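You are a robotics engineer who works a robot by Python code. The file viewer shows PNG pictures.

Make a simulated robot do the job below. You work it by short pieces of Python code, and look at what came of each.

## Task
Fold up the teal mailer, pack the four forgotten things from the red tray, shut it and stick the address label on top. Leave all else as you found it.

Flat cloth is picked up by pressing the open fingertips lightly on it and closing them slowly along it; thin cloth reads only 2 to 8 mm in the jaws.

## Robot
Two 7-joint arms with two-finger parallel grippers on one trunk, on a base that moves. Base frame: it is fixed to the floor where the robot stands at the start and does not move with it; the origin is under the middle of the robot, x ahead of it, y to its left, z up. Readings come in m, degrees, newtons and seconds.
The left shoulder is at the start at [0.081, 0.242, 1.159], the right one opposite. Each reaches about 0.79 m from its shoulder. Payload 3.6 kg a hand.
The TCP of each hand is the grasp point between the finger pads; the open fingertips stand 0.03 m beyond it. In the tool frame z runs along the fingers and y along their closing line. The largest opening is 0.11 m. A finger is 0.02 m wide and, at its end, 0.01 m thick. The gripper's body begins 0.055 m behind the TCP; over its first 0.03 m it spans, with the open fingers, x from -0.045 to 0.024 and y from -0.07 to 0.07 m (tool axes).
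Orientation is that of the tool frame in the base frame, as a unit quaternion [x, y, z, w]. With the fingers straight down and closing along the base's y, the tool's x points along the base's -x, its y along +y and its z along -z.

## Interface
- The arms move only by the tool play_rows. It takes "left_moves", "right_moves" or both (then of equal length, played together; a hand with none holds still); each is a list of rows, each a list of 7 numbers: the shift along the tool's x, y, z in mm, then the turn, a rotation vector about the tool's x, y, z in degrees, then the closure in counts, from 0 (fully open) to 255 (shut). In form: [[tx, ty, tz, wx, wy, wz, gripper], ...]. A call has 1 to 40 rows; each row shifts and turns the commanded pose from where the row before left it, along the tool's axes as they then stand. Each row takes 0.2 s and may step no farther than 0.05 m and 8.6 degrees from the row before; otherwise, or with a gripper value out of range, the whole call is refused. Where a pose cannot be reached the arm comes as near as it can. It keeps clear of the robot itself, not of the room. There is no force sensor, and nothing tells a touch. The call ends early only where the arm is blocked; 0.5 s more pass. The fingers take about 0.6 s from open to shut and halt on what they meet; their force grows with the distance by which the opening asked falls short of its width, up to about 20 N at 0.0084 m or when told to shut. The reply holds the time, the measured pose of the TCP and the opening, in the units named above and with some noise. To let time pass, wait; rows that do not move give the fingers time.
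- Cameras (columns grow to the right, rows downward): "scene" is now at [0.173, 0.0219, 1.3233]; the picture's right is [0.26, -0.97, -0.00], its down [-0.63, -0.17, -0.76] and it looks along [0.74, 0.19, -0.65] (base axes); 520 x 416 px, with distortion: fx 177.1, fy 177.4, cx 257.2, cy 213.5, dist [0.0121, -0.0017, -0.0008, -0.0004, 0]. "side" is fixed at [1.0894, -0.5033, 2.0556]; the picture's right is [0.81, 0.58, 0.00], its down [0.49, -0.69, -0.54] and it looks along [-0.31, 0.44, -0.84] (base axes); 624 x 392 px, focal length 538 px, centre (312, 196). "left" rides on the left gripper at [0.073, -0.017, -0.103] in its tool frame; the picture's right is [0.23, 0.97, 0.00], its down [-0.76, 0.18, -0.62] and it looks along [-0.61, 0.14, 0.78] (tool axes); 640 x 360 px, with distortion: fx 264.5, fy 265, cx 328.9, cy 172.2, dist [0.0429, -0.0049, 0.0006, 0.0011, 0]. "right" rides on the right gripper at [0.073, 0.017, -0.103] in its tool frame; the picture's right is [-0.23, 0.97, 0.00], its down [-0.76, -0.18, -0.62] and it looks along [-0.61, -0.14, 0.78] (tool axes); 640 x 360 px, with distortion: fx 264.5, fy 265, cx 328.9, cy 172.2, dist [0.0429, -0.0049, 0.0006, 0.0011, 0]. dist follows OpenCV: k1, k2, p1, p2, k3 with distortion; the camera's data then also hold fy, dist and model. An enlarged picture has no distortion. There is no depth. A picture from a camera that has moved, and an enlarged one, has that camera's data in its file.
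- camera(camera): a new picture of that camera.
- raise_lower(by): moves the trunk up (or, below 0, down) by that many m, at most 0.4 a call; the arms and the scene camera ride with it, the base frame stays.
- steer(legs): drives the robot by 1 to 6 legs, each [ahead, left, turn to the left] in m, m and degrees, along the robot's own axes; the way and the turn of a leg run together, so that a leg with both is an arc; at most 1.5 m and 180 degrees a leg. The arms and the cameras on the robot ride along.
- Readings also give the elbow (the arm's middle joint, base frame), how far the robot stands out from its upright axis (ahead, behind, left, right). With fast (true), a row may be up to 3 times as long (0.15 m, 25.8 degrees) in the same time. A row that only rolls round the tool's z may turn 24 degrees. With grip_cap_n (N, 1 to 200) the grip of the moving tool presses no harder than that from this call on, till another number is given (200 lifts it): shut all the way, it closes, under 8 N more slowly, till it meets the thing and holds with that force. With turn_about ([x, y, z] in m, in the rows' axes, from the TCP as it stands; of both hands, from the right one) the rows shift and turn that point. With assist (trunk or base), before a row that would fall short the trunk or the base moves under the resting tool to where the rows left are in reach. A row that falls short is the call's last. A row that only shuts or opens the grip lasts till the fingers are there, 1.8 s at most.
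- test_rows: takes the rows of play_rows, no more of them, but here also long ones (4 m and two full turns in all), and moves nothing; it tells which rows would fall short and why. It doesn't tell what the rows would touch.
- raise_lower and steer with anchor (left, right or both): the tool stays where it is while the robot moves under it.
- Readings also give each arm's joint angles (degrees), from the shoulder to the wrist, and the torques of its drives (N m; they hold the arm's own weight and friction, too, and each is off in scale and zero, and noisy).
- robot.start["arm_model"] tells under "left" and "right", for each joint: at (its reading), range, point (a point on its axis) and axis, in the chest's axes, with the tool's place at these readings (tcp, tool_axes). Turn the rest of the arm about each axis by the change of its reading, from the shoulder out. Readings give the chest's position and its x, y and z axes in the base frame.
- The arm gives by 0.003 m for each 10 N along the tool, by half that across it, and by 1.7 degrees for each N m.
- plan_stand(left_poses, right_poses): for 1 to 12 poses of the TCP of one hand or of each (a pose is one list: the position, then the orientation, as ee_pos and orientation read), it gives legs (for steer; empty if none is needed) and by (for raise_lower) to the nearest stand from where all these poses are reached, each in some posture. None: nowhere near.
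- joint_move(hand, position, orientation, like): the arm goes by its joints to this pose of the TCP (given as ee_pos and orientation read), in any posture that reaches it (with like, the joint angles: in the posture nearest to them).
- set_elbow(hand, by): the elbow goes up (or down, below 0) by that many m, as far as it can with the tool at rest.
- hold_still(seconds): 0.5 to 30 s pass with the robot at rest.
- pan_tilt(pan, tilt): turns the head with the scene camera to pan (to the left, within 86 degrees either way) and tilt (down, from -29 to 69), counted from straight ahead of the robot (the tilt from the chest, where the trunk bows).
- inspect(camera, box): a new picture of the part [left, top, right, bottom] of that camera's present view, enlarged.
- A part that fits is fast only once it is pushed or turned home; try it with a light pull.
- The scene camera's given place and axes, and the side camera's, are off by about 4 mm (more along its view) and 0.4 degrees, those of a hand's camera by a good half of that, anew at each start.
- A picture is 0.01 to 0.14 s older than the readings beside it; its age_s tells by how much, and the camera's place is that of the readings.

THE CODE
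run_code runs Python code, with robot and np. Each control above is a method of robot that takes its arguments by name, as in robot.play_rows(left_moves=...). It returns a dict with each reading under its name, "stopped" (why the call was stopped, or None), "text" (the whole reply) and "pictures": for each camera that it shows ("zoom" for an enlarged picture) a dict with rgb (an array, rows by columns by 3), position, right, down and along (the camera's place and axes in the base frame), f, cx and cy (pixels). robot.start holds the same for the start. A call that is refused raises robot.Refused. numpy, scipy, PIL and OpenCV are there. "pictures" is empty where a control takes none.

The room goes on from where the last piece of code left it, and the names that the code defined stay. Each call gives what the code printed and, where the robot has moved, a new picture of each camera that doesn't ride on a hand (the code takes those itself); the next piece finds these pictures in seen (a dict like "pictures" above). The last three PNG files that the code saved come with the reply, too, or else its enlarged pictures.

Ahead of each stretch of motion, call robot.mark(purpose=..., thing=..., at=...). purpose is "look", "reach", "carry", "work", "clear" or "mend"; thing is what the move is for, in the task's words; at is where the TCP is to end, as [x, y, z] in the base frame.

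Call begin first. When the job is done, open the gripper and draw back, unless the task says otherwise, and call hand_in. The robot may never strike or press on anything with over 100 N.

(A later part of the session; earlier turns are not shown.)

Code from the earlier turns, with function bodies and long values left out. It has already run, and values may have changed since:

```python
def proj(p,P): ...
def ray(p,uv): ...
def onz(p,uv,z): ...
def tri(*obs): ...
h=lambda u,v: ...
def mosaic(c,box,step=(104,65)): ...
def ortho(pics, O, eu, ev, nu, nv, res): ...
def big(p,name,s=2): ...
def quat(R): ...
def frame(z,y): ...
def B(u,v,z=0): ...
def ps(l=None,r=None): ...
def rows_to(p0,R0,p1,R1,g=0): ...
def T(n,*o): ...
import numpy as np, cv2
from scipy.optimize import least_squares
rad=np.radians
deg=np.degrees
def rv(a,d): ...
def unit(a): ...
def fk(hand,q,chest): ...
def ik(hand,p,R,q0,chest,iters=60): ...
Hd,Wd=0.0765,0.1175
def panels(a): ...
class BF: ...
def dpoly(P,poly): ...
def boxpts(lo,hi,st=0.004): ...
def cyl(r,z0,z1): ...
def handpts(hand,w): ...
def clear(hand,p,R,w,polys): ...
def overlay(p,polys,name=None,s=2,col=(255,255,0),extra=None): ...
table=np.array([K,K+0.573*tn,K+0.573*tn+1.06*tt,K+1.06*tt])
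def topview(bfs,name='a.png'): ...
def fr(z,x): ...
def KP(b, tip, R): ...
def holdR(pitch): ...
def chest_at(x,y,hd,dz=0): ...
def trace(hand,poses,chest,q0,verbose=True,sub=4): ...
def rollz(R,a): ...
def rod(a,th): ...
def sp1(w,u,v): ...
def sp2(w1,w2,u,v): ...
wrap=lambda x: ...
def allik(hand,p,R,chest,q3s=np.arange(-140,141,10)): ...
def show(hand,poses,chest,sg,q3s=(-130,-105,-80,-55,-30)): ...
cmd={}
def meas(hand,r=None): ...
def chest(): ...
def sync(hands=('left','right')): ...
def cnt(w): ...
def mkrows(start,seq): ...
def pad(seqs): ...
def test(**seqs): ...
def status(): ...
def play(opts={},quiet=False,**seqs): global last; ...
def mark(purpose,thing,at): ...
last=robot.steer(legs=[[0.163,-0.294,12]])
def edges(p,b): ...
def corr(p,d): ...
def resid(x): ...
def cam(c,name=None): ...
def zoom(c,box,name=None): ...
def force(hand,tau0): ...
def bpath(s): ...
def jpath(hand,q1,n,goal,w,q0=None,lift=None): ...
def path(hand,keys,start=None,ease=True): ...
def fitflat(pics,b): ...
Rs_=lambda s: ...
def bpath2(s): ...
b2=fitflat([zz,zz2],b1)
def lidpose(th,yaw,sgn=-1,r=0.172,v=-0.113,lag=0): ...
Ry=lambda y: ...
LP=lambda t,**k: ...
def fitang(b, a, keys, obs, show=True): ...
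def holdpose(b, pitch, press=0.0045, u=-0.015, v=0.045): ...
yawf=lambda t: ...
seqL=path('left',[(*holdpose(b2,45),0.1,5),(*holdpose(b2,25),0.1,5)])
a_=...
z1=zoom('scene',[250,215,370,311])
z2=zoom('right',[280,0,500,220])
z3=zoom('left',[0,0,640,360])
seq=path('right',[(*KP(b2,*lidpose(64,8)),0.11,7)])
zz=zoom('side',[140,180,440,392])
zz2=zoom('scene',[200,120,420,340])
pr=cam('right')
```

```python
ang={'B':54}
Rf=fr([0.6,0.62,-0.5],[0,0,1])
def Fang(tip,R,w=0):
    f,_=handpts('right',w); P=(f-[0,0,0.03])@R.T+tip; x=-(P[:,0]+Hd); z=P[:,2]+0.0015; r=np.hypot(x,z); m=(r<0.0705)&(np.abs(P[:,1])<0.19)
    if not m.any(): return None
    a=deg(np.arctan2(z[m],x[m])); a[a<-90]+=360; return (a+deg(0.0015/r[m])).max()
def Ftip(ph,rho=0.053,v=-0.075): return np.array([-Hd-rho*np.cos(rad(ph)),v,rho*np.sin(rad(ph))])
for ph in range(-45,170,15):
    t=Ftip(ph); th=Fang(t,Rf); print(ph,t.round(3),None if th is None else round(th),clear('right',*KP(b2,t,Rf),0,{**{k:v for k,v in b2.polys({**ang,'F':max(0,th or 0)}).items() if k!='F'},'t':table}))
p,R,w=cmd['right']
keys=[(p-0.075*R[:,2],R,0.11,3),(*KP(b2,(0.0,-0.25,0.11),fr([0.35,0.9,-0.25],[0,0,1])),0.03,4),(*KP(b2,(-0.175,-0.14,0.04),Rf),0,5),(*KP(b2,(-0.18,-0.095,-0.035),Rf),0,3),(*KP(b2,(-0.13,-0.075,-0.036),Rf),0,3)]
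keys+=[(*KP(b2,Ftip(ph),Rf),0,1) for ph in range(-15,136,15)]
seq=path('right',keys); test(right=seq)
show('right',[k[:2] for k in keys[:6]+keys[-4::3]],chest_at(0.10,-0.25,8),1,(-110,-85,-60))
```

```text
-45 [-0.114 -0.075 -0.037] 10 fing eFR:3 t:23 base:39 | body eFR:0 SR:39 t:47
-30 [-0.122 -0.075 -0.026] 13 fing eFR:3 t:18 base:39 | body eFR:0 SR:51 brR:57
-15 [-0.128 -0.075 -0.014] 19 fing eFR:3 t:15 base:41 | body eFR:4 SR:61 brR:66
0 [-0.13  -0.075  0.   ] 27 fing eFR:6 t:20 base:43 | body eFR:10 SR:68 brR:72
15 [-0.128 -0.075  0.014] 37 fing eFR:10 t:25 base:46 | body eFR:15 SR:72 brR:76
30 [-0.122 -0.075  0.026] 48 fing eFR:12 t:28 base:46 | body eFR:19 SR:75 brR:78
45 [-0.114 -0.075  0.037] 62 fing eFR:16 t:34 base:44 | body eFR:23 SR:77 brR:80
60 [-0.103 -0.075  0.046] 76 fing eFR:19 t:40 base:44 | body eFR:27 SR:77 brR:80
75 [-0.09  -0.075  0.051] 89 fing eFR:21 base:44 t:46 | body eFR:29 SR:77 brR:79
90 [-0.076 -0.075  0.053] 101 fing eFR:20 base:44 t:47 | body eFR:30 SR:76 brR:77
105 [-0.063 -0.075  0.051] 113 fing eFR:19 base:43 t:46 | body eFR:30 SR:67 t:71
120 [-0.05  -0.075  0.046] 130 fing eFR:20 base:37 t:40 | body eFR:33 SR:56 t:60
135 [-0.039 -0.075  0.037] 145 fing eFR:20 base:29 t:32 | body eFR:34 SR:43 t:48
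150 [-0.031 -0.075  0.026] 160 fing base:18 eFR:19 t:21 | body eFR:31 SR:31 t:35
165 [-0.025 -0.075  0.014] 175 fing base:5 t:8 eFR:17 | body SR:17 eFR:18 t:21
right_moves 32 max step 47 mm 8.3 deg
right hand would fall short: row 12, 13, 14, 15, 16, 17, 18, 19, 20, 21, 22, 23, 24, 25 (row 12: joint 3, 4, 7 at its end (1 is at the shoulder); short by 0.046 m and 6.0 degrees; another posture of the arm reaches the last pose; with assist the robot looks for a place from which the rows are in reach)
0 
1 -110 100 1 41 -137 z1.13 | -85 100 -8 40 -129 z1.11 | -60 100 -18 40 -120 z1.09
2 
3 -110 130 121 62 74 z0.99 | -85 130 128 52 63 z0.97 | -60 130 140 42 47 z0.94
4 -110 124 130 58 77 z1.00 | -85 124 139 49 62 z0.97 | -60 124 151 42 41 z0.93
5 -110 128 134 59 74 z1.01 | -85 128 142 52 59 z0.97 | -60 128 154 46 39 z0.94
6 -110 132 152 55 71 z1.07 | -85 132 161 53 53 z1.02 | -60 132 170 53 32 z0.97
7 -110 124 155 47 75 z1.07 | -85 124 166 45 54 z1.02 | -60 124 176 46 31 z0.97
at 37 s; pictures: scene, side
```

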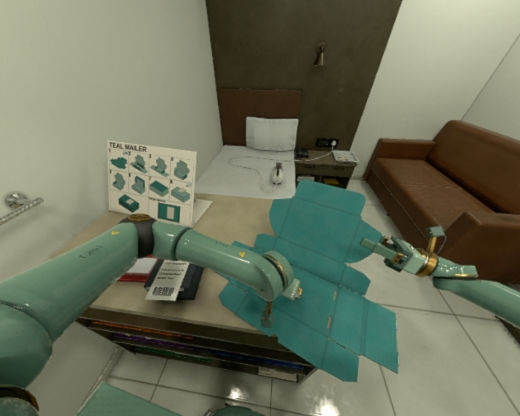

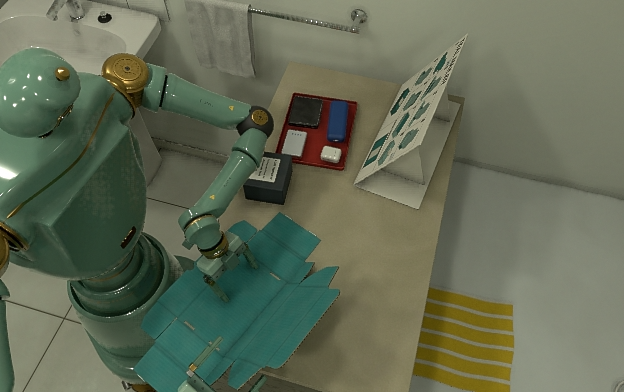

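```python
def mind(hand,p,R,w,polys,step=3):
    f,b=handpts(hand,w); f=f[::step]@R.T+p; b=b[::step]@R.T+p
    return min(dpoly(f,v).min() for v in polys.values()),min(dpoly(b,v).min() for v in polys.values())
def dirR(az,pit,roll):
    z=np.array([np.cos(rad(az))*np.cos(rad(pit)),np.sin(rad(az))*np.cos(rad(pit)),-np.sin(rad(pit))]); return fr(z,[0,0,1])@rv([0,0,1],roll)
ch2=chest_at(0.09,-0.25,8)
for az in (25,40,55):
  for pit in (22,35):
    for roll in (-60,-30,0,30,60):
        R=dirR(az,pit,roll); mf=mb=9
        for ph in(-45,-20,20,160):
            t=Ftip(ph,v=-0.07); th=Fang(t,R); P=b2.polys({'F':max(0,th or 0),'B':54}); P={k:P[k] for k in('eFR','SR','IR')}; P['t']=table
            a,b=mind('right',*KP(b2,t,R),0,P); mf=min(mf,a); mb=min(mb,b)
        s=[[q for q,el in allik('right',*KP(b2,Ftip(ph,v=-0.07),R),ch2,[-85]) if q[5]<0] for ph in(-45,60,160)]
        print(az,pit,roll,'f %.0f b %.0f'%(mf*1e3,mb*1e3),[x[0][3:].round().astype(int).tolist() if x else None for x in s])
```

```text
25 22 -60 f 8 b 22 [[118, -23, -76, -129], [132, -7, -87, -134], [118, -7, -72, -133]]
25 22 -30 f 8 b 13 [[118, -23, -76, -99], [132, -7, -87, -104], [118, -7, -72, -103]]
25 22 0 f 12 b 13 [[118, -23, -76, -69], [132, -7, -87, -74], [118, -7, -72, -73]]
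25 22 30 f 10 b 17 [[118, -23, -76, -39], [132, -7, -87, -44], [118, -7, -72, -43]]
25 22 60 f 9 b 18 [[118, -23, -76, -9], [132, -7, -87, -14], [118, -7, -72, -13]]
25 35 -60 f 10 b 16 [[123, 2, -83, -137], [136, 20, -97, -134], [121, 19, -78, -140]]
25 35 -30 f 10 b 8 [[123, 2, -83, -107], [136, 20, -97, -104], [121, 19, -78, -110]]
25 35 0 f 13 b 9 [[123, 2, -83, -77], [136, 20, -97, -74], [121, 19, -78, -80]]
25 35 30 f 11 b 13 [[123, 2, -83, -47], [136, 20, -97, -44], [121, 19, -78, -50]]
25 35 60 f 11 b 20 [[123, 2, -83, -17], [136, 20, -97, -14], [121, 19, -78, -20]]
40 22 -60 f 7 b 8 [[118, -31, -52, -136], [132, -12, -60, -144], [117, -13, -46, -143]]
40 22 -30 f 7 b 0 [[118, -31, -52, -106], [132, -12, -60, -114], [117, -13, -46, -113]]
40 22 0 f 5 b 2 [[118, -31, -52, -76], [132, -12, -60, -84], [117, -13, -46, -83]]
40 22 30 f 10 b 2 [[118, -31, -52, -46], [132, -12, -60, -54], [117, -13, -46, -53]]
40 22 60 f 9 b 2 [[118, -31, -52, -16], [132, -12, -60, -24], [117, -13, -46, -23]]
40 35 -60 f 4 b 2 [[124, 0, -60, -152], [136, 17, -71, -153], [120, 18, -55, -159]]
40 35 -30 f 6 b 1 [[124, 0, -60, -122], [136, 17, -71, -123], [120, 18, -54, -129]]
40 35 0 f 4 b 0 [[124, 0, -60, -92], [136, 17, -71, -93], [120, 18, -54, -99]]
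40 35 30 f 4 b 0 [[124, 0, -60, -62], [136, 17, -71, -63], [120, 18, -54, -69]]
40 35 60 f 11 b 7 [[124, 0, -60, -32], [136, 17, -71, -33], [120, 18, -54, -39]]
55 22 -60 f 3 b 1 [[115, -41, -28, -140], [129, -14, -33, -156], [111, -17, -19, -154]]
55 22 -30 f 3 b 0 [[115, -41, -28, -110], [129, -14, -33, -126], [111, -17, -19, -124]]
55 22 0 f 3 b 0 [[115, -41, -28, -80], [129, -14, -33, -96], [111, -17, -19, -94]]
55 22 30 f 4 b 0 [[115, -41, -28, -50], [129, -14, -33, -66], [111, -17, -19, -64]]
55 22 60 f 4 b 0 [[115, -41, -28, -20], [129, -14, -33, -36], [111, -18, -19, -34]]
55 35 -60 f 3 b 0 [[121, 5, -37, -172], [132, 23, -46, -175], [115, 30, -33, 172]]
55 35 -30 f 5 b 0 [[121, 5, -37, -142], [132, 23, -46, -145], [115, 30, -33, -158]]
55 35 0 f 4 b 0 [[121, 5, -37, -112], [132, 23, -46, -115], [115, 30, -33, -128]]
55 35 30 f 3 b 0 [[121, 5, -37, -82], [132, 23, -46, -85], [115, 30, -33, -98]]
55 35 60 f 5 b 1 [[121, 5, -37, -52], [132, 23, -46, -55], [115, 30, -33, -68]]
at 37 s; pictures: none, as the robot has not moved
```

```python
p,R,w=cmd['right']
seqR=path('right',[(p-0.07*R[:,2],R,0.11,3),(p-0.095*R[:,2]+[-0.01,0,0],R,0.06,2)])
seqL=path('left',[(*holdpose(b2,22,-0.008,u=-0.012),0.1,2),(*holdpose(b2,10,-0.008,u=0.018),0.1,3)])
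print(clear('right',*seqR[-1],b2.polys(ang)))
if test(right=seqR,left=seqL):
    mark('clear','teal mailer',seqR[-1][0]); play(right=seqR,left=seqL,quiet=True)
    mark('reach','teal mailer',seqR[-1][0]+[-0.105,0,0])
    last=robot.steer(legs=[[-0.10,0.025,0]],anchor='left'); print(last['text']); sync()
zz=zoom('side',[140,180,440,392]); zz2=zoom('scene',[200,140,420,340])
overlay(zz,b2.polys(ang),'a.png'); overlay(zz2,b2.polys(ang),'b.png')
```

```text
fing dR:37 eBR:91 lid:99 | body IR:103 eBR:108 dR:120
right_moves 5 max step 27 mm 0.0 deg
left_moves 5 max step 16 mm 5.1 deg
every row is in reach
time: 42.0
left_ee_pos: [0.658, -0.1628, 0.8432]
left_orientation: [0.01, 0.996, -0.001, 0.089]
left_gripper_width: 0.0999
left_joint angles: [81.4, 4.5, -85.1, 65.3, 92.4, -93.9, 76.9]
left_joint torques: [23.59, -2.29, 5.27, 0.74, -0.17, -0.05, 0.07]
left_elbow: [0.4133, 0.0353, 1.0647]
right_ee_pos: [0.6681, -0.4448, 0.9425]
right_orientation: [-0.575, -0.326, -0.421, 0.621]
right_gripper_width: 0.06
right_joint angles: [66.5, 61.6, -87.3, 74.8, -7.7, 79.0, -122.7]
right_joint torques: [12.62, 3.95, 6.09, 0.55, 0.66, 0.7, 0.11]
right_elbow: [0.419, -0.7211, 1.0645]
trunk travel left (down, up): [-0.276, 0.487]
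robot x, y, heading: [0.0926, -0.2743, 11.7]
stands out: [0.613, 0.276, 0.305, 0.565]
chest position: [0.1533, -0.2627, 1.162]
chest axes: [[0.964, 0.2039, -0.1705], [-0.2069, 0.9784, 0.0001], [0.1668, 0.0352, 0.9854]]
head pan, tilt: [14.8, 40.4]
at 42 s; pictures: scene, side, a.png, b.png
```

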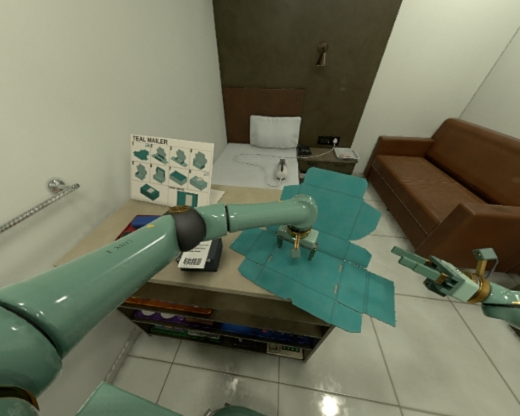

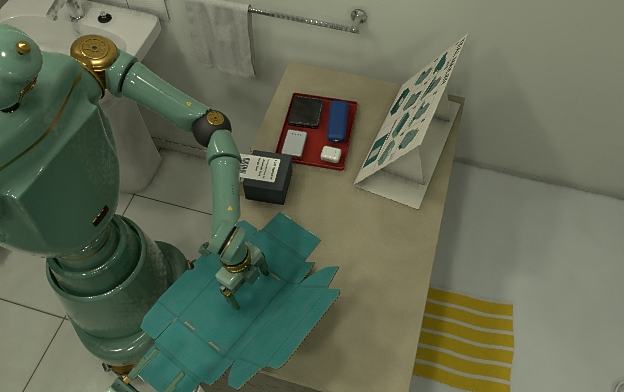

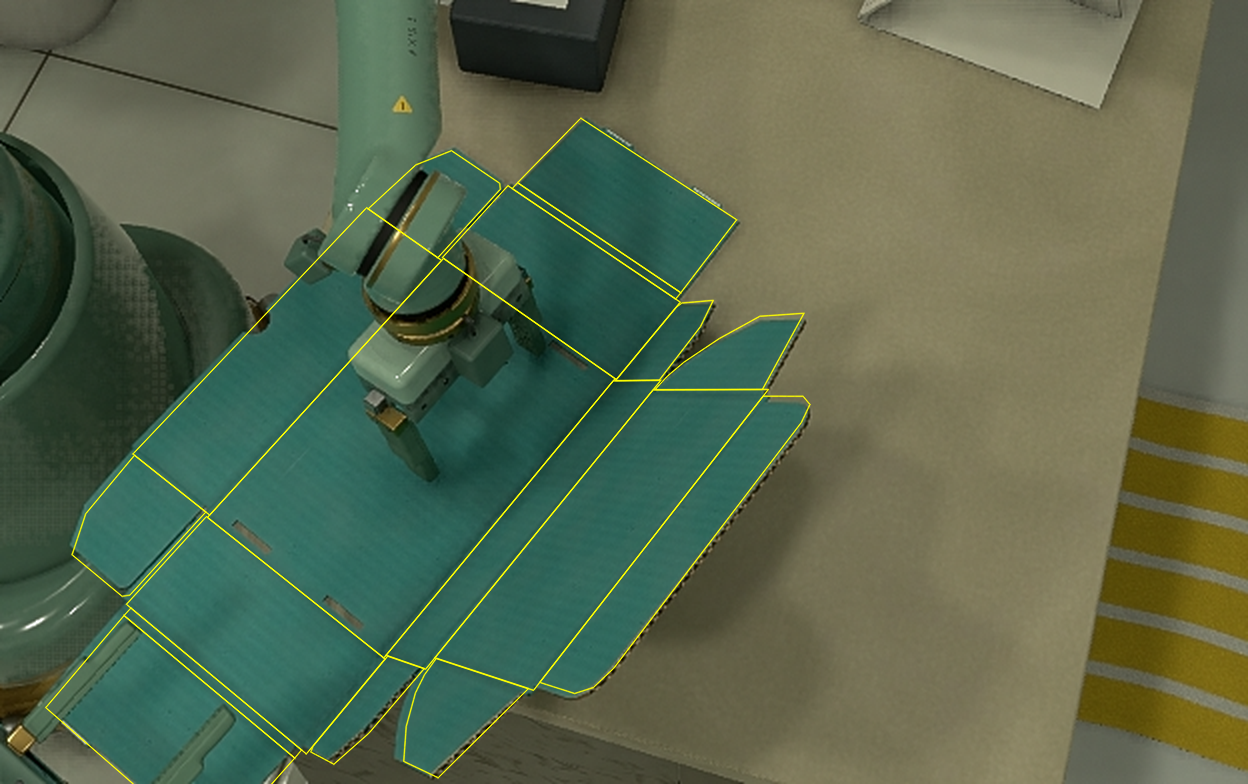

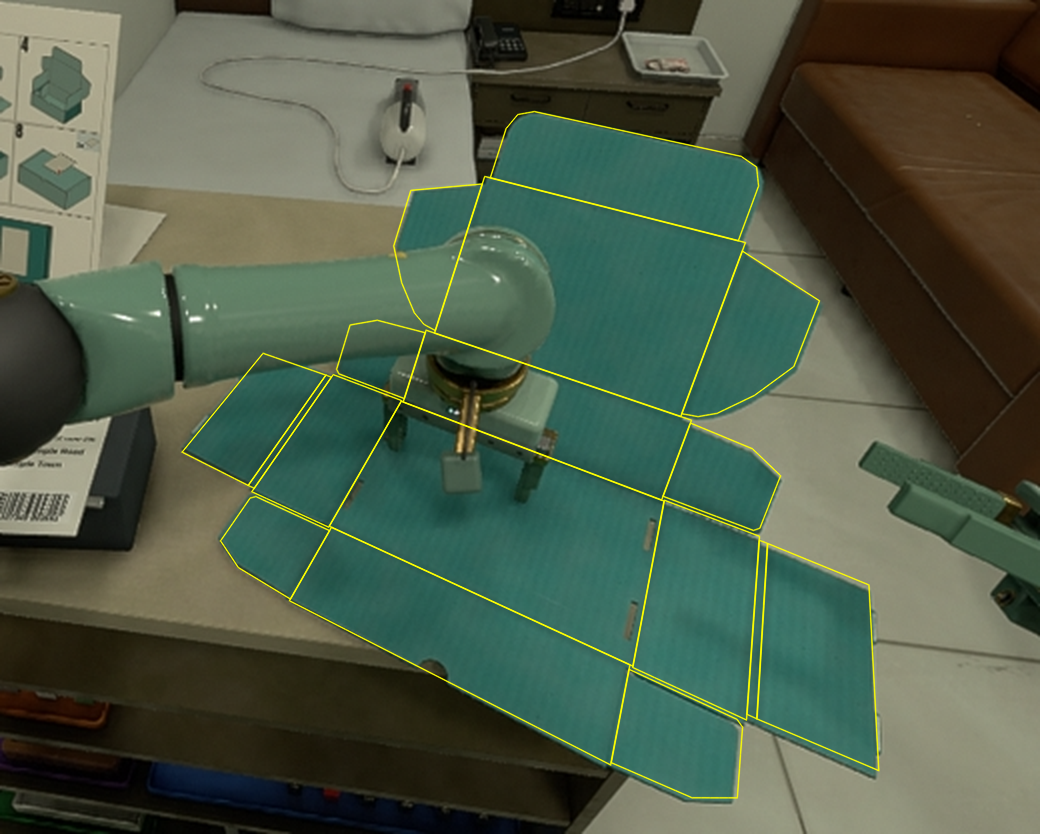

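```python
ch=chest(); Rf=dirR(27,25,-30); VF=-0.068
pre=KP(b2,(-0.185,-0.10,-0.01),Rf)
print([q.round() for q,el in allik('right',*pre,ch,[-100,-85,-70])])
q1=[q for q,el in allik('right',*pre,ch,[-85]) if q[5]<0][0]
s1=jpath('right',q1,14,pre,0,lift=[0,0,0.03])
P_={**b2.polys(ang),'t':table}
for p,R,w in s1: print(b2.inv(p+0.03*R[:,2]).round(3),R[:,2].round(2),clear('right',p,R,w,P_))
keys=[(p,R,w,2) for p,R,w in s1[1::2]]+[(*KP(b2,(-0.155,-0.082,-0.032),Rf),0,2),(*KP(b2,(-0.128,VF,-0.028),Rf),0,2)]
keys+=[(*KP(b2,Ftip(ph,v=VF),Rf),0,1) for ph in range(-10,141,15)]
seq=path('right',keys); print(Fang(Ftip(140,v=VF),Rf),[ (ph,round(Fang(Ftip(ph,v=VF),Rf))) for ph in (150,155,160,163,166)])
seqL=path('left',[(*holdpose(b2,10,0.004,u=0.018),0.1,4)])
test(right=seq,left=seqL)
def hh_clear(pr,pl):
    from scipy.spatial import cKDTree
    a=np.concatenate(handpts('right',pr[2]))@pr[1].T+pr[0]; b=np.concatenate(handpts('left',pl[2]))@pl[1].T+pl[0]
    return cKDTree(a).query(b)[0].min()
print(hh_clear(seq[-1],seqL[-1]),hh_clear(seq[-4],seqL[-1]))
```

```text
[array([  34.,   43., -100.,  132.,  -18.,  -98.,  -90.]), array([  34.,   43., -100.,  132.,  102.,   98.,   30.]), array([  20.,   44.,  -85.,  132.,  -24.,  -88., -101.]), array([ 20.,  44., -85., 132., 104.,  88.,  27.]), array([   6.,   41.,  -70.,  132.,  -30.,  -77., -113.]), array([  6.,  41., -70., 132., 107.,  77.,  24.])]
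[ 0.022 -0.187  0.113] [0.09 1.   0.03] fing eBR:70 IR:81 brR:85 | body IR:60 brR:96 eBR:97
[ 0.006 -0.166  0.078] [ 0.1   0.99 -0.07] fing IR:51 brR:51 SR:52 | body IR:35 brR:68 SR:73
[-0.014 -0.146  0.042] [ 0.11  0.98 -0.18] fing SR:18 brR:22 IR:23 | body IR:9 brR:43 SR:48
[-0.037 -0.127  0.008] [ 0.13  0.95 -0.29] fing t:0 SR:0 brR:0 | body IR:0 brR:18 SR:23
[-0.061 -0.111 -0.022] [ 0.17  0.91 -0.38] fing t:0 eFR:0 SR:0 | body IR:0 eFR:0 brR:0
[-0.085 -0.097 -0.046] [ 0.22  0.86 -0.46] fing eFR:0 SR:3 t:4 | body brR:0 SR:0 eFR:0
[-0.108 -0.086 -0.062] [ 0.28  0.81 -0.52] fing eFR:12 SR:15 t:18 | body eFR:0 SR:0 brR:1
[-0.127 -0.078 -0.07 ] [ 0.36  0.76 -0.55] fing eFR:15 F:26 t:49 | body eFR:0 SR:14 F:17
[-0.144 -0.074 -0.07 ] [ 0.45  0.7  -0.55] fing eFR:24 F:26 t:59 | body eFR:0 F:18 SR:41
[-0.157 -0.073 -0.064] [ 0.54  0.64 -0.54] fing F:33 eFR:34 t:65 | body eFR:3 F:28 t:66
[-0.167 -0.075 -0.053] [ 0.63  0.58 -0.52] fing F:35 eFR:40 t:65 | body eFR:27 F:46 t:90
[-0.175 -0.082 -0.038] [ 0.7   0.52 -0.49] fing F:33 eFR:40 t:67 | body eFR:50 F:67 SR:111
[-0.181 -0.09  -0.024] [ 0.77  0.45 -0.45] fing F:29 eFR:39 t:72 | body eFR:71 F:88 SR:129
[-0.185 -0.1   -0.01 ] [ 0.82  0.39 -0.42] fing F:31 eFR:35 t:80 | body eFR:90 F:105 SR:145
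147.64209681174782 [(150, 160), (155, 166), (160, 172), (163, 176), (166, 179)]
right_moves 29 max step 45 mm 7.0 deg
left_moves 29 max step 4 mm 0.1 deg
every row is in reach
0.053663408609467896 0.06689510939163398
at 42 s; pictures: scene, side
```

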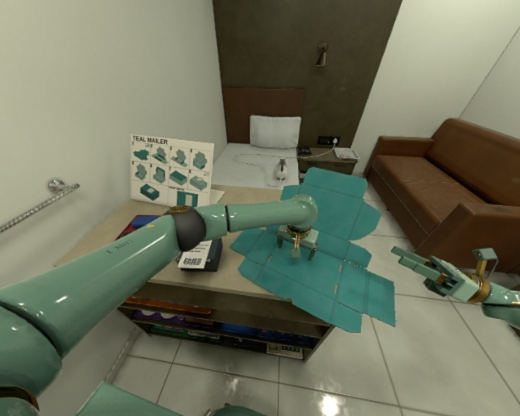

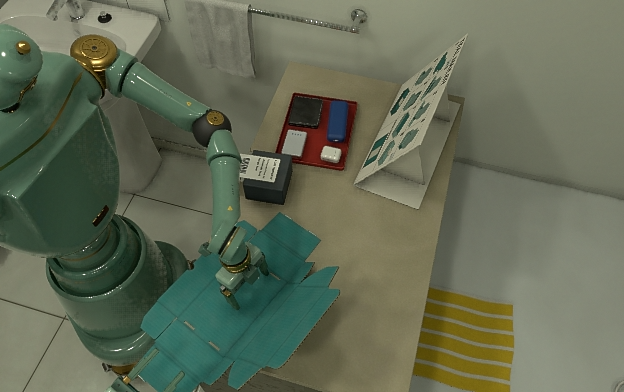

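```python
def seqclear(hand,seq,polys,every=1):
    out=[]
    for i,(p,R,w) in enumerate(seq):
        if i%every==0 or i==len(seq)-1:
            f,b=handpts(hand,w); f=f[::2]@R.T+p; b=b[::2]@R.T+p
            df={k:dpoly(f,v).min() for k,v in polys.items()}; db={k:dpoly(b,v).min() for k,v in polys.items()}
            kf=min(df,key=df.get); kb=min(db,key=db.get); out.append('%d:%s%.0f/%s%.0f'%(i,kf+'.',df[kf]*1e3,kb+'.',db[kb]*1e3))
    print(' '.join(out))
Rb=lambda i:b2.R.T@s1[i][1]
keys=[(*KP(b2,(-0.04,-0.185,0.115),Rb(3)),0.03,3),(*KP(b2,(-0.125,-0.15,0.085),Rb(8)),0,4),(*KP(b2,(-0.18,-0.11,0.025),Rb(12)),0,3),(*KP(b2,(-0.175,-0.09,-0.025),Rf),0,2),(*KP(b2,(-0.130,VF,-0.030),Rf),0,3)]
n0=len(path('right',keys))
keys+=[(*KP(b2,Ftip(ph,v=VF),Rf),0,1) for ph in range(-10,141,15)]
seq=path('right',keys); seqclear('right',seq[:n0],P_)
test(right=seq,left=seqL)
```

```text
0:eBR.94/IR.87 1:eBR.105/IR.89 2:IR.103/IR.91 3:brR.98/IR.94 4:SR.95/IR.95 5:SR.92/IR.98 6:eFR.89/IR.105 7:eFR.83/eFR.115 8:eFR.76/eFR.113 9:eFR.66/eFR.110 10:eFR.56/eFR.109 11:eFR.47/eFR.108 12:F.36/eFR.104 13:F.26/eFR.89 14:F.26/eFR.77 15:F.18/eFR.62 16:F.8/eFR.41 17:F.1/eFR.31
right_moves 29 max step 32 mm 7.4 deg
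left_moves 29 max step 4 mm 0.1 deg
right hand would fall short: row 10, 11, 12, 13 (row 10: joint 4 at its end (1 is at the shoulder); short by 0.024 m and 6.0 degrees; another posture of the arm reaches the last pose; with assist the robot looks for a place from which the rows are in reach)
at 42 s; pictures: scene, side
```

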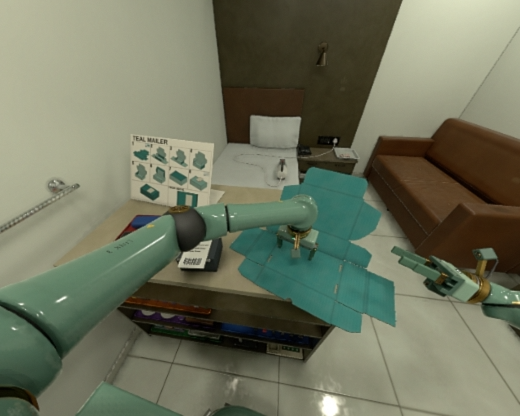

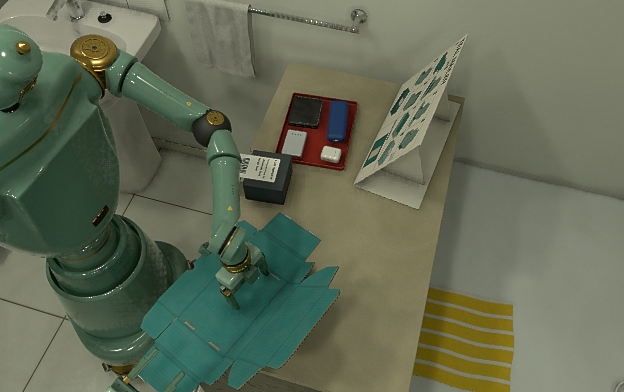

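```python
keys=[(*KP(b2,(-0.02,-0.175,0.085),Rb(3)),0.03,3),(*KP(b2,(-0.105,-0.125,0.04),Rb(8)),0,4),(*KP(b2,(-0.168,-0.095,0.015),Rb(12)),0,3),(*KP(b2,(-0.172,-0.085,-0.025),Rf),0,2),(*KP(b2,(-0.130,VF,-0.030),Rf),0,3)]
n0=len(path('right',keys))
keys+=[(*KP(b2,Ftip(ph,v=VF),Rf),0,1) for ph in range(-10,141,15)]
seq=path('right',keys); seqclear('right',seq[:n0],P_)
ok=test(right=seq,left=seqL)
```

```text
0:eBR.86/IR.81 1:eBR.88/IR.74 2:brR.80/IR.67 3:SR.68/IR.63 4:SR.60/IR.59 5:SR.53/IR.57 6:SR.47/IR.58 7:eFR.39/eFR.61 8:eFR.31/eFR.58 9:eFR.24/eFR.59 10:F.19/eFR.69 11:F.20/eFR.80 12:F.20/eFR.87 13:F.18/eFR.79 14:F.23/eFR.72 15:F.17/eFR.61 16:F.8/eFR.41 17:F.1/eFR.31
right_moves 29 max step 25 mm 7.4 deg
left_moves 29 max step 4 mm 0.1 deg
every row is in reach
at 42 s; pictures: scene, side
```

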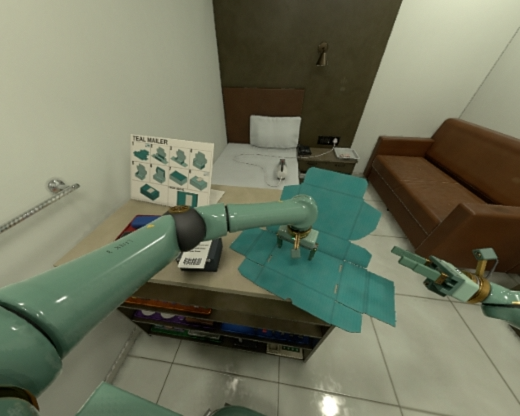

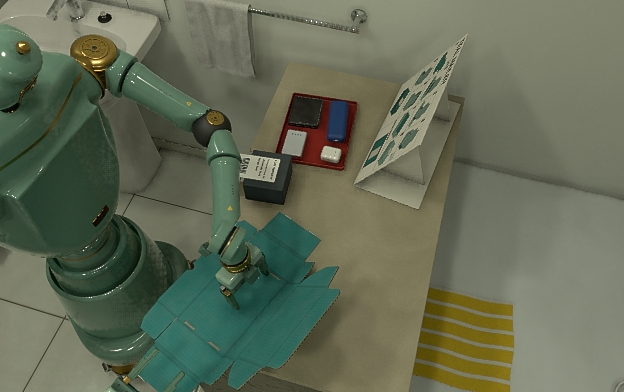

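```python
mark('reach','teal mailer',seq[n0-1][0]); 
if play(right=seq[:n0],left=seqL,quiet=True):
    mark('work','teal mailer',seq[-2][0]); play(right=seq[n0:-1])
ang['F']=round(Fang(Ftip(125,v=VF),Rf)); print(ang)
zz=zoom('side',[120,220,360,392]); zz2=zoom('scene',[220,200,400,350])
overlay(zz,b2.polys(ang),'a.png'); overlay(zz2,b2.polys(ang),'b.png')
```

```text
t 48.5 stopped: None chest [0.1528, -0.2626, 1.1621]
left [ 0.6571 -0.1619  0.8343] err mm [0.7 0.7 3.8] deg [-0.  -0.4  0.3] w 0.0999 q [80, 4, -85, 65, 91, -93, 76] tau [17.41, -1.7, 3.26, 0.37, 0.66, -0.21, -0.01]
right [ 0.5703 -0.2846  0.863 ] err mm [0.3 1.5 3.9] deg [ 0.3 -0.3  0.3] w 0.0 q [68, 42, -104, 127, 7, -89, -88] tau [9.77, 2.72, 3.87, 1.65, -0.26, -0.57, 0.19]
{'B': 54, 'F': 132}
at 49 s; pictures: scene, side, a.png, b.png
```

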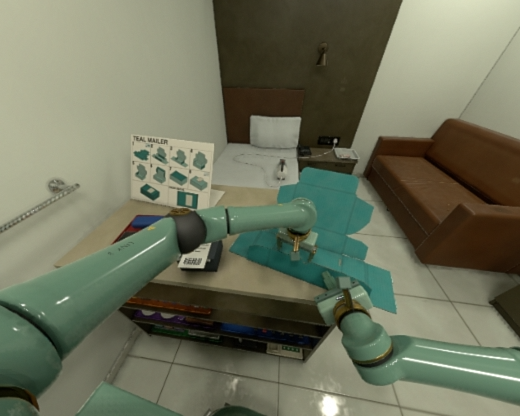

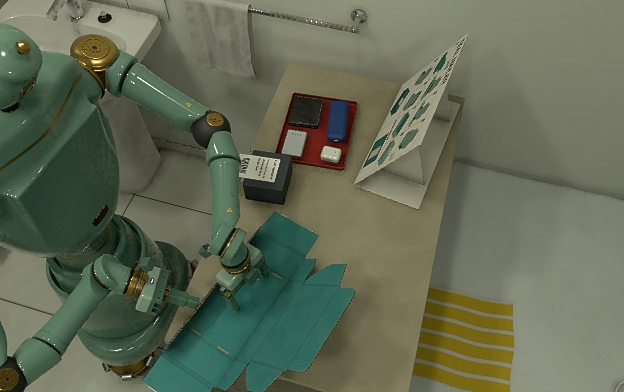

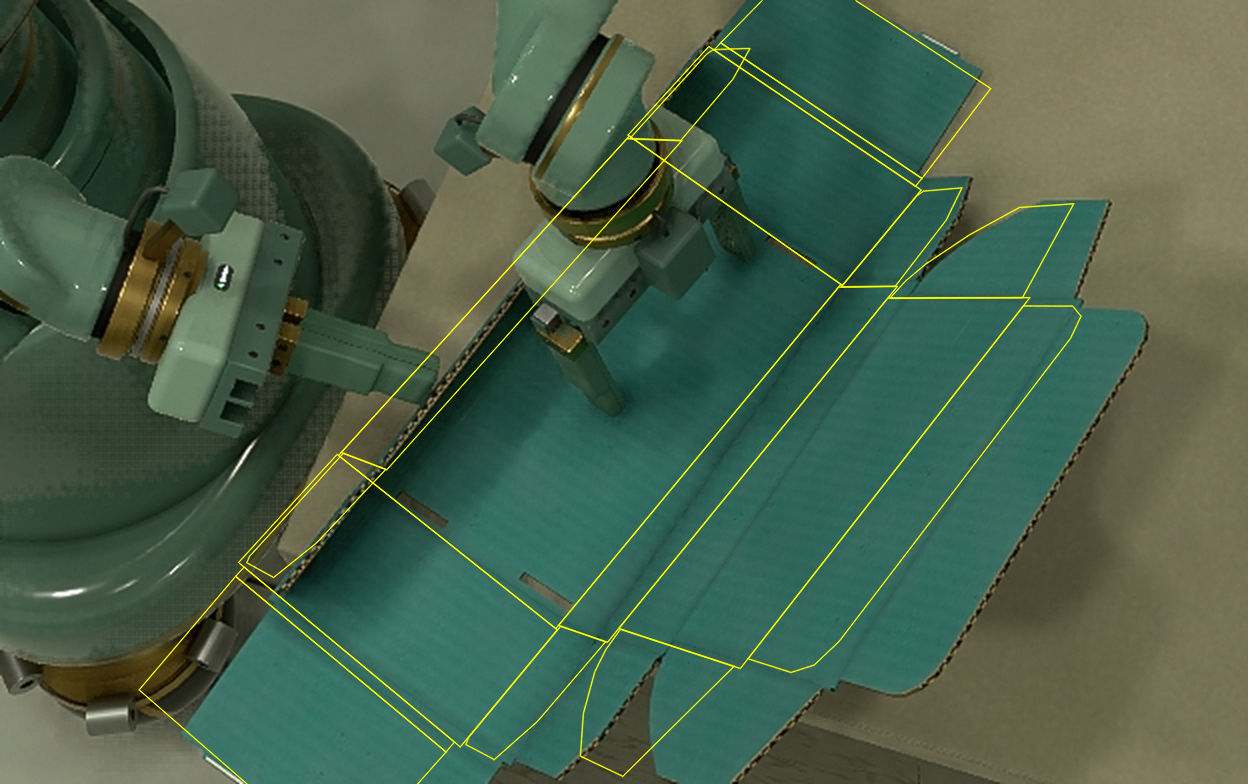

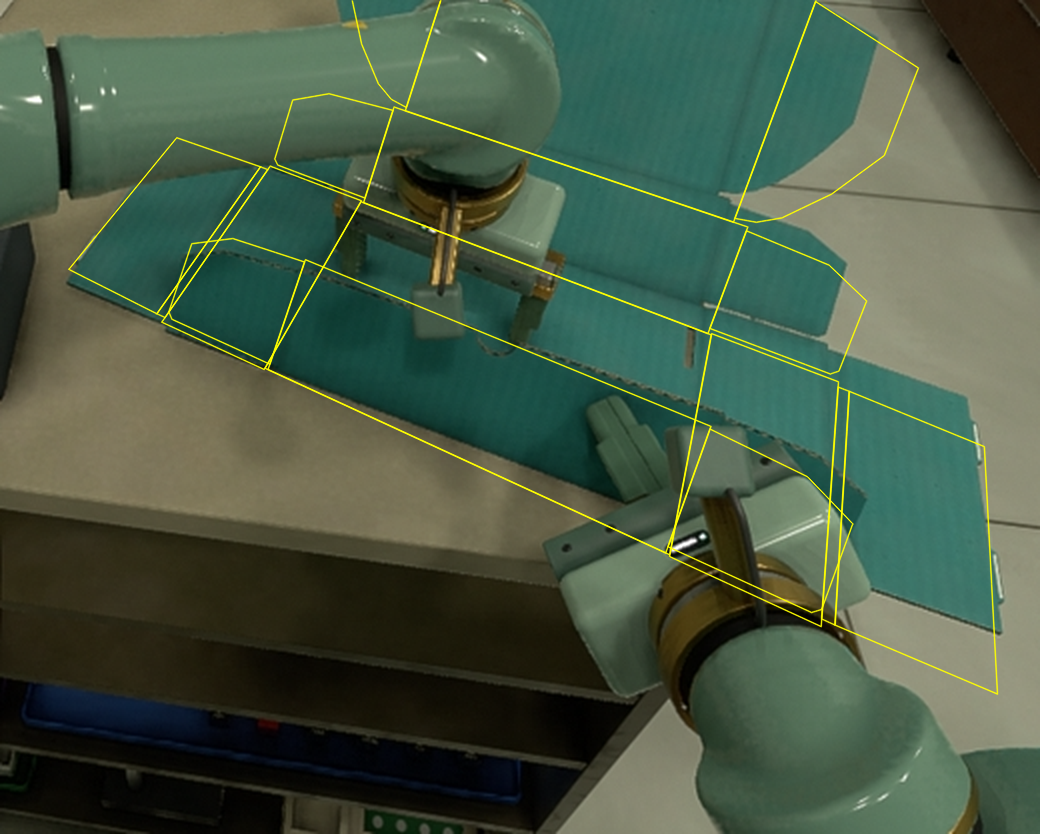

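```python
SL_={'LF':(-.0405,.1113),'LB':(.0405,.1113),'RF':(-.0405,-.1113),'RB':(.0405,-.1113)}
def fitall(b,a,keys,obs,pose=True,show=True):
    def pt(bb,P,n,i): return bb.p(*SL_[i]) if n=='slot' else P[n][i]
    def un(x): return (BF(x[0],x[1],x[2],b.c[2]) if pose else b),{**a,**dict(zip(keys,x[3:]))}
    def f(x):
        bb,aa=un(x); P=bb.polys(aa)
        r=[(proj(p,pt(bb,P,n,i))[0]-uv)*np.linalg.norm(bb.c-p['position'])/p['f']*1e3 for p,n,i,uv in obs]
        return np.r_[np.concatenate(r),1e-3*(x[:3]-[b.c[0],b.c[1],b.hd])]
    s=least_squares(f,[b.c[0],b.c[1],b.hd]+[a.get(k,0.) for k in keys],x_scale=[.001,.001,.3]+[1]*len(keys))
    if show: print(s.x[:3].round(4),{k:round(float(v),1) for k,v in zip(keys,s.x[3:])},'res mm',s.fun[:-3].round(1))
    return un(s.x)
b3,ang=fitall(b2,ang,['F','B'],[(zz,'slot','RF',h(422,509)),(zz,'slot','RB',h(547,592)),(zz,'IL',2,h(982,73)),(zz,'IR',3,h(189,726)),(zz2,'IR',3,h(1001,630)),(zz2,'IR',2,h(967,396)),(zz2,'IL',3,h(67,283)),(zz2,'slot','RB',h(690,347)),(zz,'dL',5,h(1108,200)),(zz2,'dR',5,h(876,42)),(zz2,'eFR',3,h(865,493)),(zz2,'eFR',4,h(823,456)),(zz2,'eFL',3,h(186,256))])
p,R=meas('right'); tip=b3.inv(p+0.03*R[:,2]); print(tip,Fang(tip,b3.R.T@R))
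p,R=meas('left'); print([b3.inv(p+R@[0,s*0.053,0.03]).round(3) for s in(1,-1)])
pl=cam('left'); overlay(pl,b3.polys(ang),'a.png'); pr=cam('right'); overlay(pr,b3.polys(ang),'b.png'); overlay(zz,b3.polys(ang),'c.png')
```

```text
[ 0.6533 -0.2058  3.2817] {'F': 114.8, 'B': 48.9} res mm [ 0.6  0.4  0.1 -0.2  0.9 -0.8 -5.   4.6  0.1  1.4 -0.6  0.1 -0.4 -0.4
 -1.3 -0.   1.2 -0.4  0.9 -2.7  0.4  1.  -1.6 -1.2 -2.3 -0.6]
[-0.06222542 -0.06339203  0.04751548] 113.42852127425918
[array([0.016, 0.096, 0.002]), array([ 0.008, -0.01 ,  0.002])]
at 49 s; pictures: a.png, b.png, c.png
```

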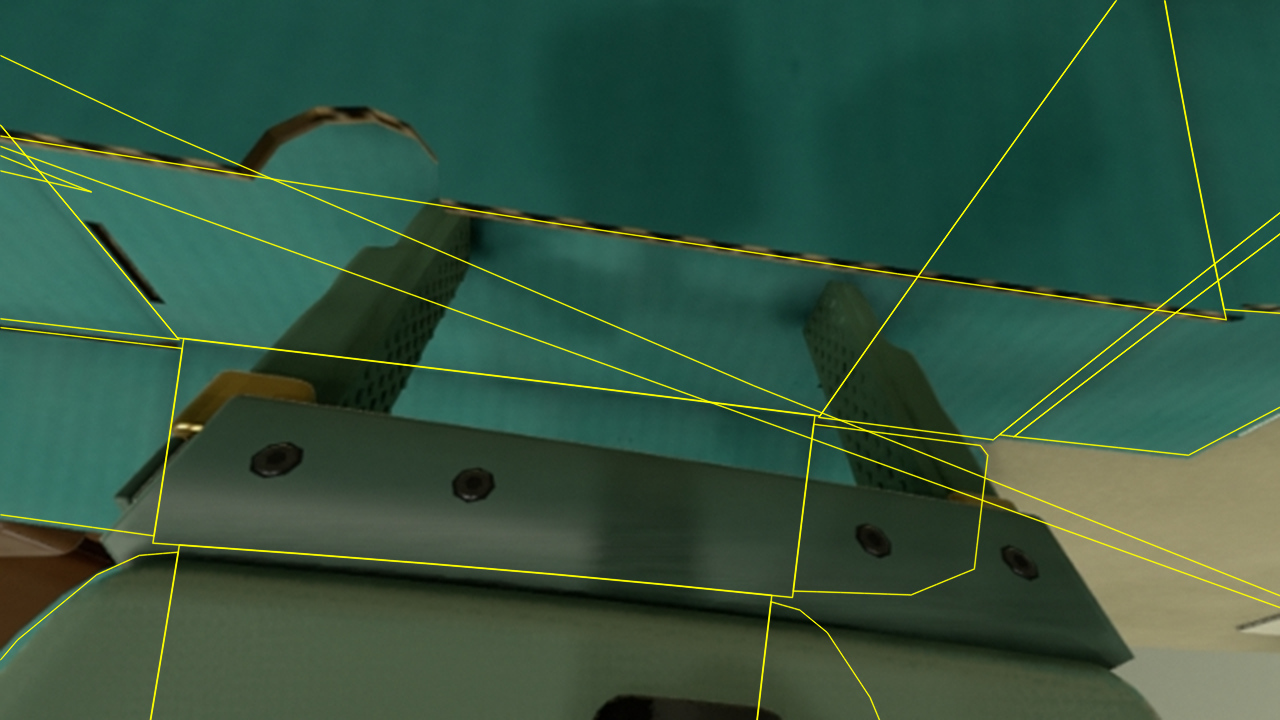

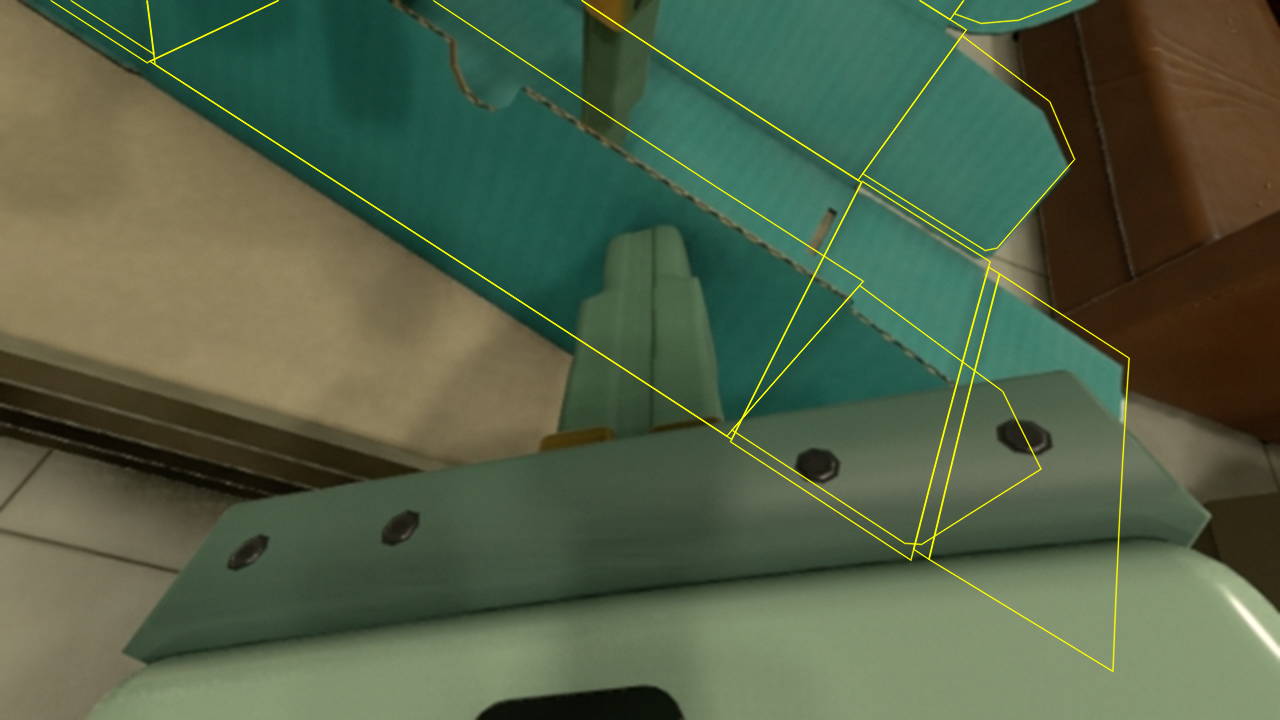

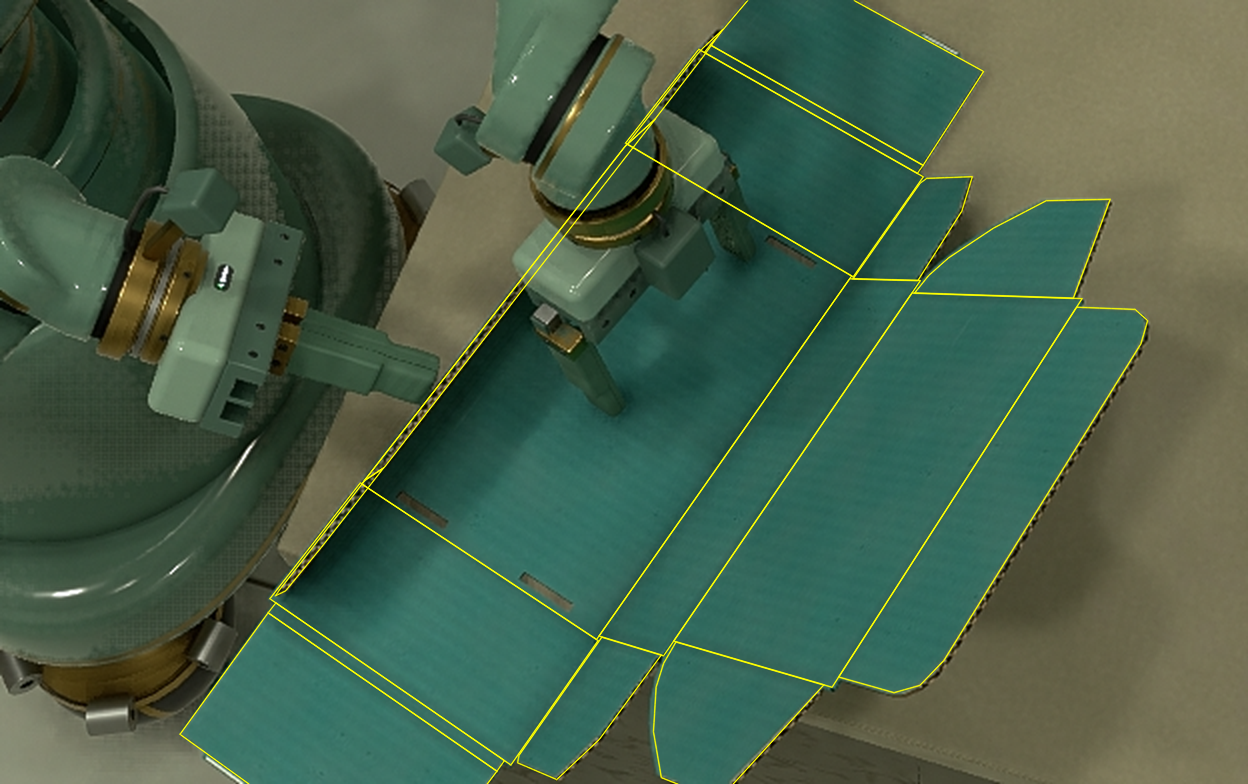

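```python
tauR=np.array(last['right_joint torques'])
Rf3=b3.R.T@cmd['right'][1]
seqL=path('left',[(*holdpose(b2,6,0.008,u=0.018),0.1,2)])
keys=[(*cmd['right'][:2],0,2)]+[(*KP(b3,Ftip(ph,0.055,-0.0634),Rf3),0,2) for ph in (120,133,145)]
print([round(Fang(Ftip(ph,0.055,-0.0634),Rf3)) for ph in (120,133,145,155,160,165)])
seq=path('right',keys)
if test(right=seq,left=seqL):
    mark('work','teal mailer',seq[-1][0]); play(right=seq,left=seqL)
print(force('right',tauR))
ang['F']=152
zz=zoom('side',[120,220,360,392]); zz2=zoom('scene',[220,200,400,350])
overlay(zz,b3.polys(ang),'a.png'); overlay(zz2,b3.polys(ang),'b.png')
```

```text
[126, 139, 154, 166, 172, 178]
right_moves 8 max step 9 mm 0.0 deg
left_moves 8 max step 3 mm 2.1 deg
every row is in reach
t 50.6 stopped: None chest [0.1512, -0.2625, 1.1628]
left [ 0.6597 -0.1629  0.8352] err mm [ 1.1 -0.3  8.9] deg [ 0.1 -0.8  0.1] w 0.0998 q [81, 2, -84, 58, 95, -95, 73] tau [11.88, -1.52, 1.77, 0.82, 1.84, -0.49, 0.06]
right [ 0.5975 -0.2827  0.8523] err mm [-3.5 -0.   5.1] deg [ 0.3 -0.3  0.2] w 0.0 q [69, 41, -104, 121, 6, -82, -88] tau [10.89, 1.98, 4.31, -2.11, 0.16, -0.22, 0.17]
[-12.9  -8.4   8.6]
at 51 s; pictures: scene, side, a.png, b.png
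```

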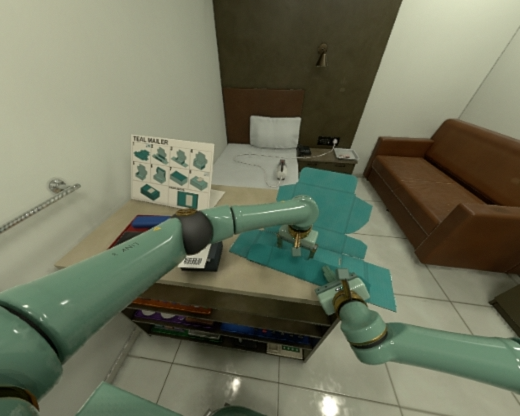

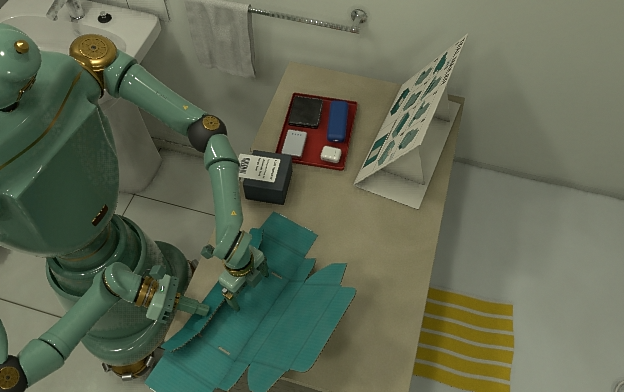

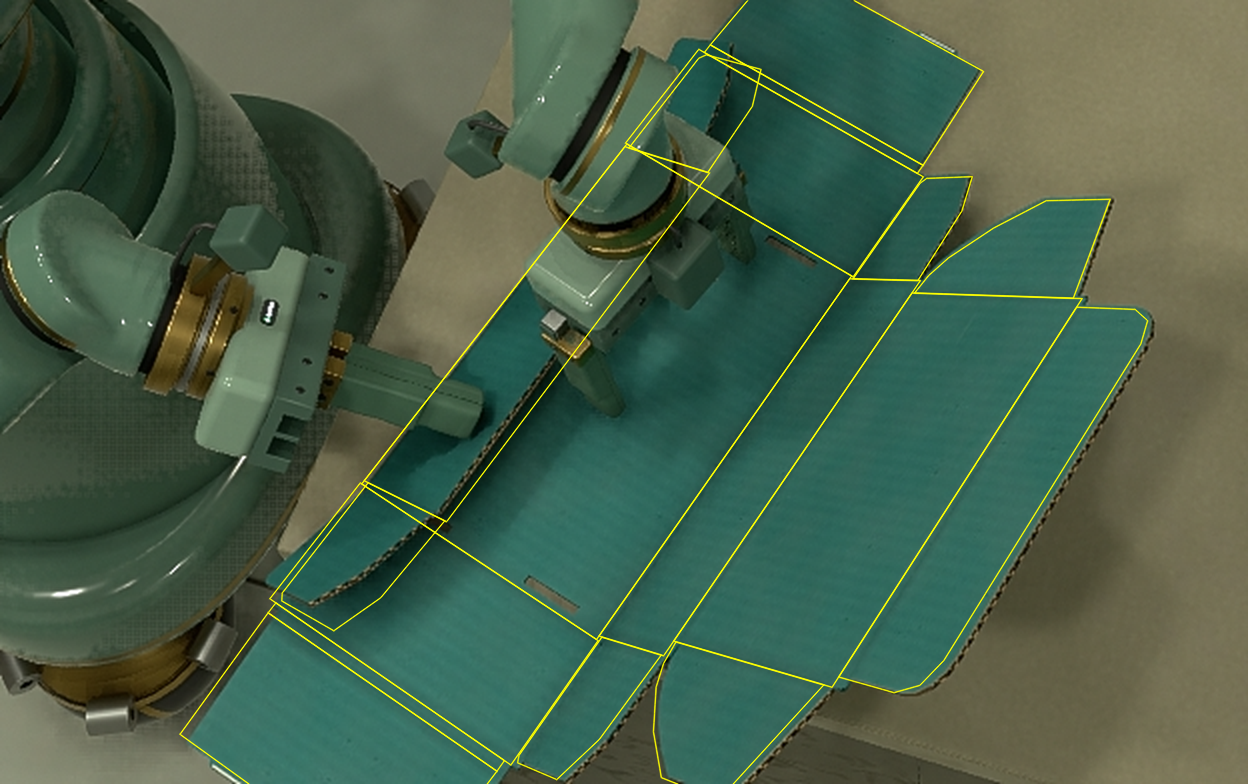

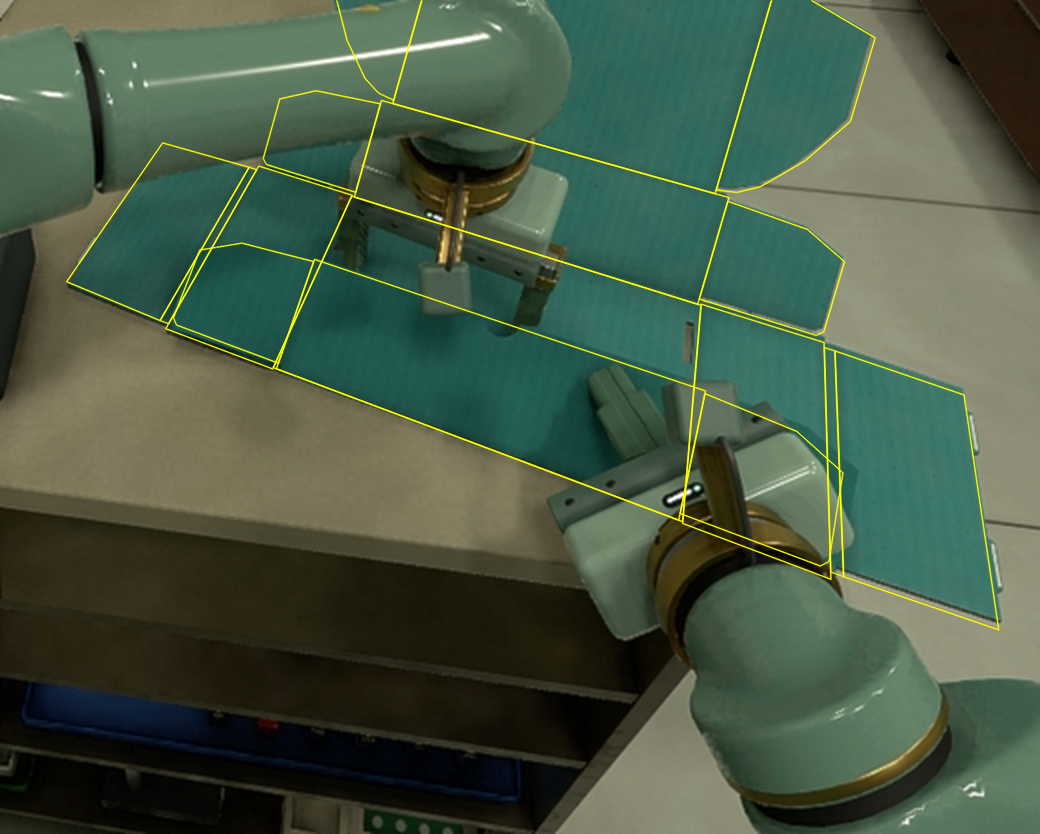

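```python
keys=[(*KP(b3,Ftip(ph,0.055,-0.0634),Rf3),0,n) for ph,n in ((120,2),(95,2),(70,2),(45,2),(25,2))]
seq=path('right',keys); seqL=path('left',[(*holdpose(b2,6,0.008,u=0.018),0.1,4),(*holdpose(b2,6,0.005,u=0.018),0.1,2)])
if test(right=seq,left=seqL):
    mark('work','teal mailer',seq[-1][0]); play(right=seq,left=seqL)
ang['F']=70
zz=zoom('side',[120,220,360,392]); zz2=zoom('scene',[220,200,400,350]); pr=cam('right')
overlay(zz,b3.polys(ang),'a.png'); overlay(zz2,b3.polys(ang),'b.png'); overlay(pr,b3.polys(ang),'c.png')
```

```text
right_moves 10 max step 13 mm 0.0 deg
left_moves 10 max step 2 mm 0.0 deg
every row is in reach
t 53.9 stopped: None chest [0.1528, -0.2628, 1.162]
left [ 0.6598 -0.1628  0.8353] err mm [ 1.2 -0.2  6. ] deg [-0.2 -0.2 -0. ] w 0.0998 q [81, 2, -84, 59, 96, -96, 73] tau [17.9, -1.53, 3.09, 0.12, 0.37, -0.34, 0.05]
right [ 0.5093 -0.2863  0.8376] err mm [ 3.   1.8 -1.3] deg [ 0.   0.  -0.1] w 0.0 q [58, 40, -107, 131, 2, -100, -83] tau [9.13, 0.01, 3.92, 4.11, -0.88, -0.43, 0.13]
at 54 s; pictures: scene, side, a.png, b.png, c.png
```

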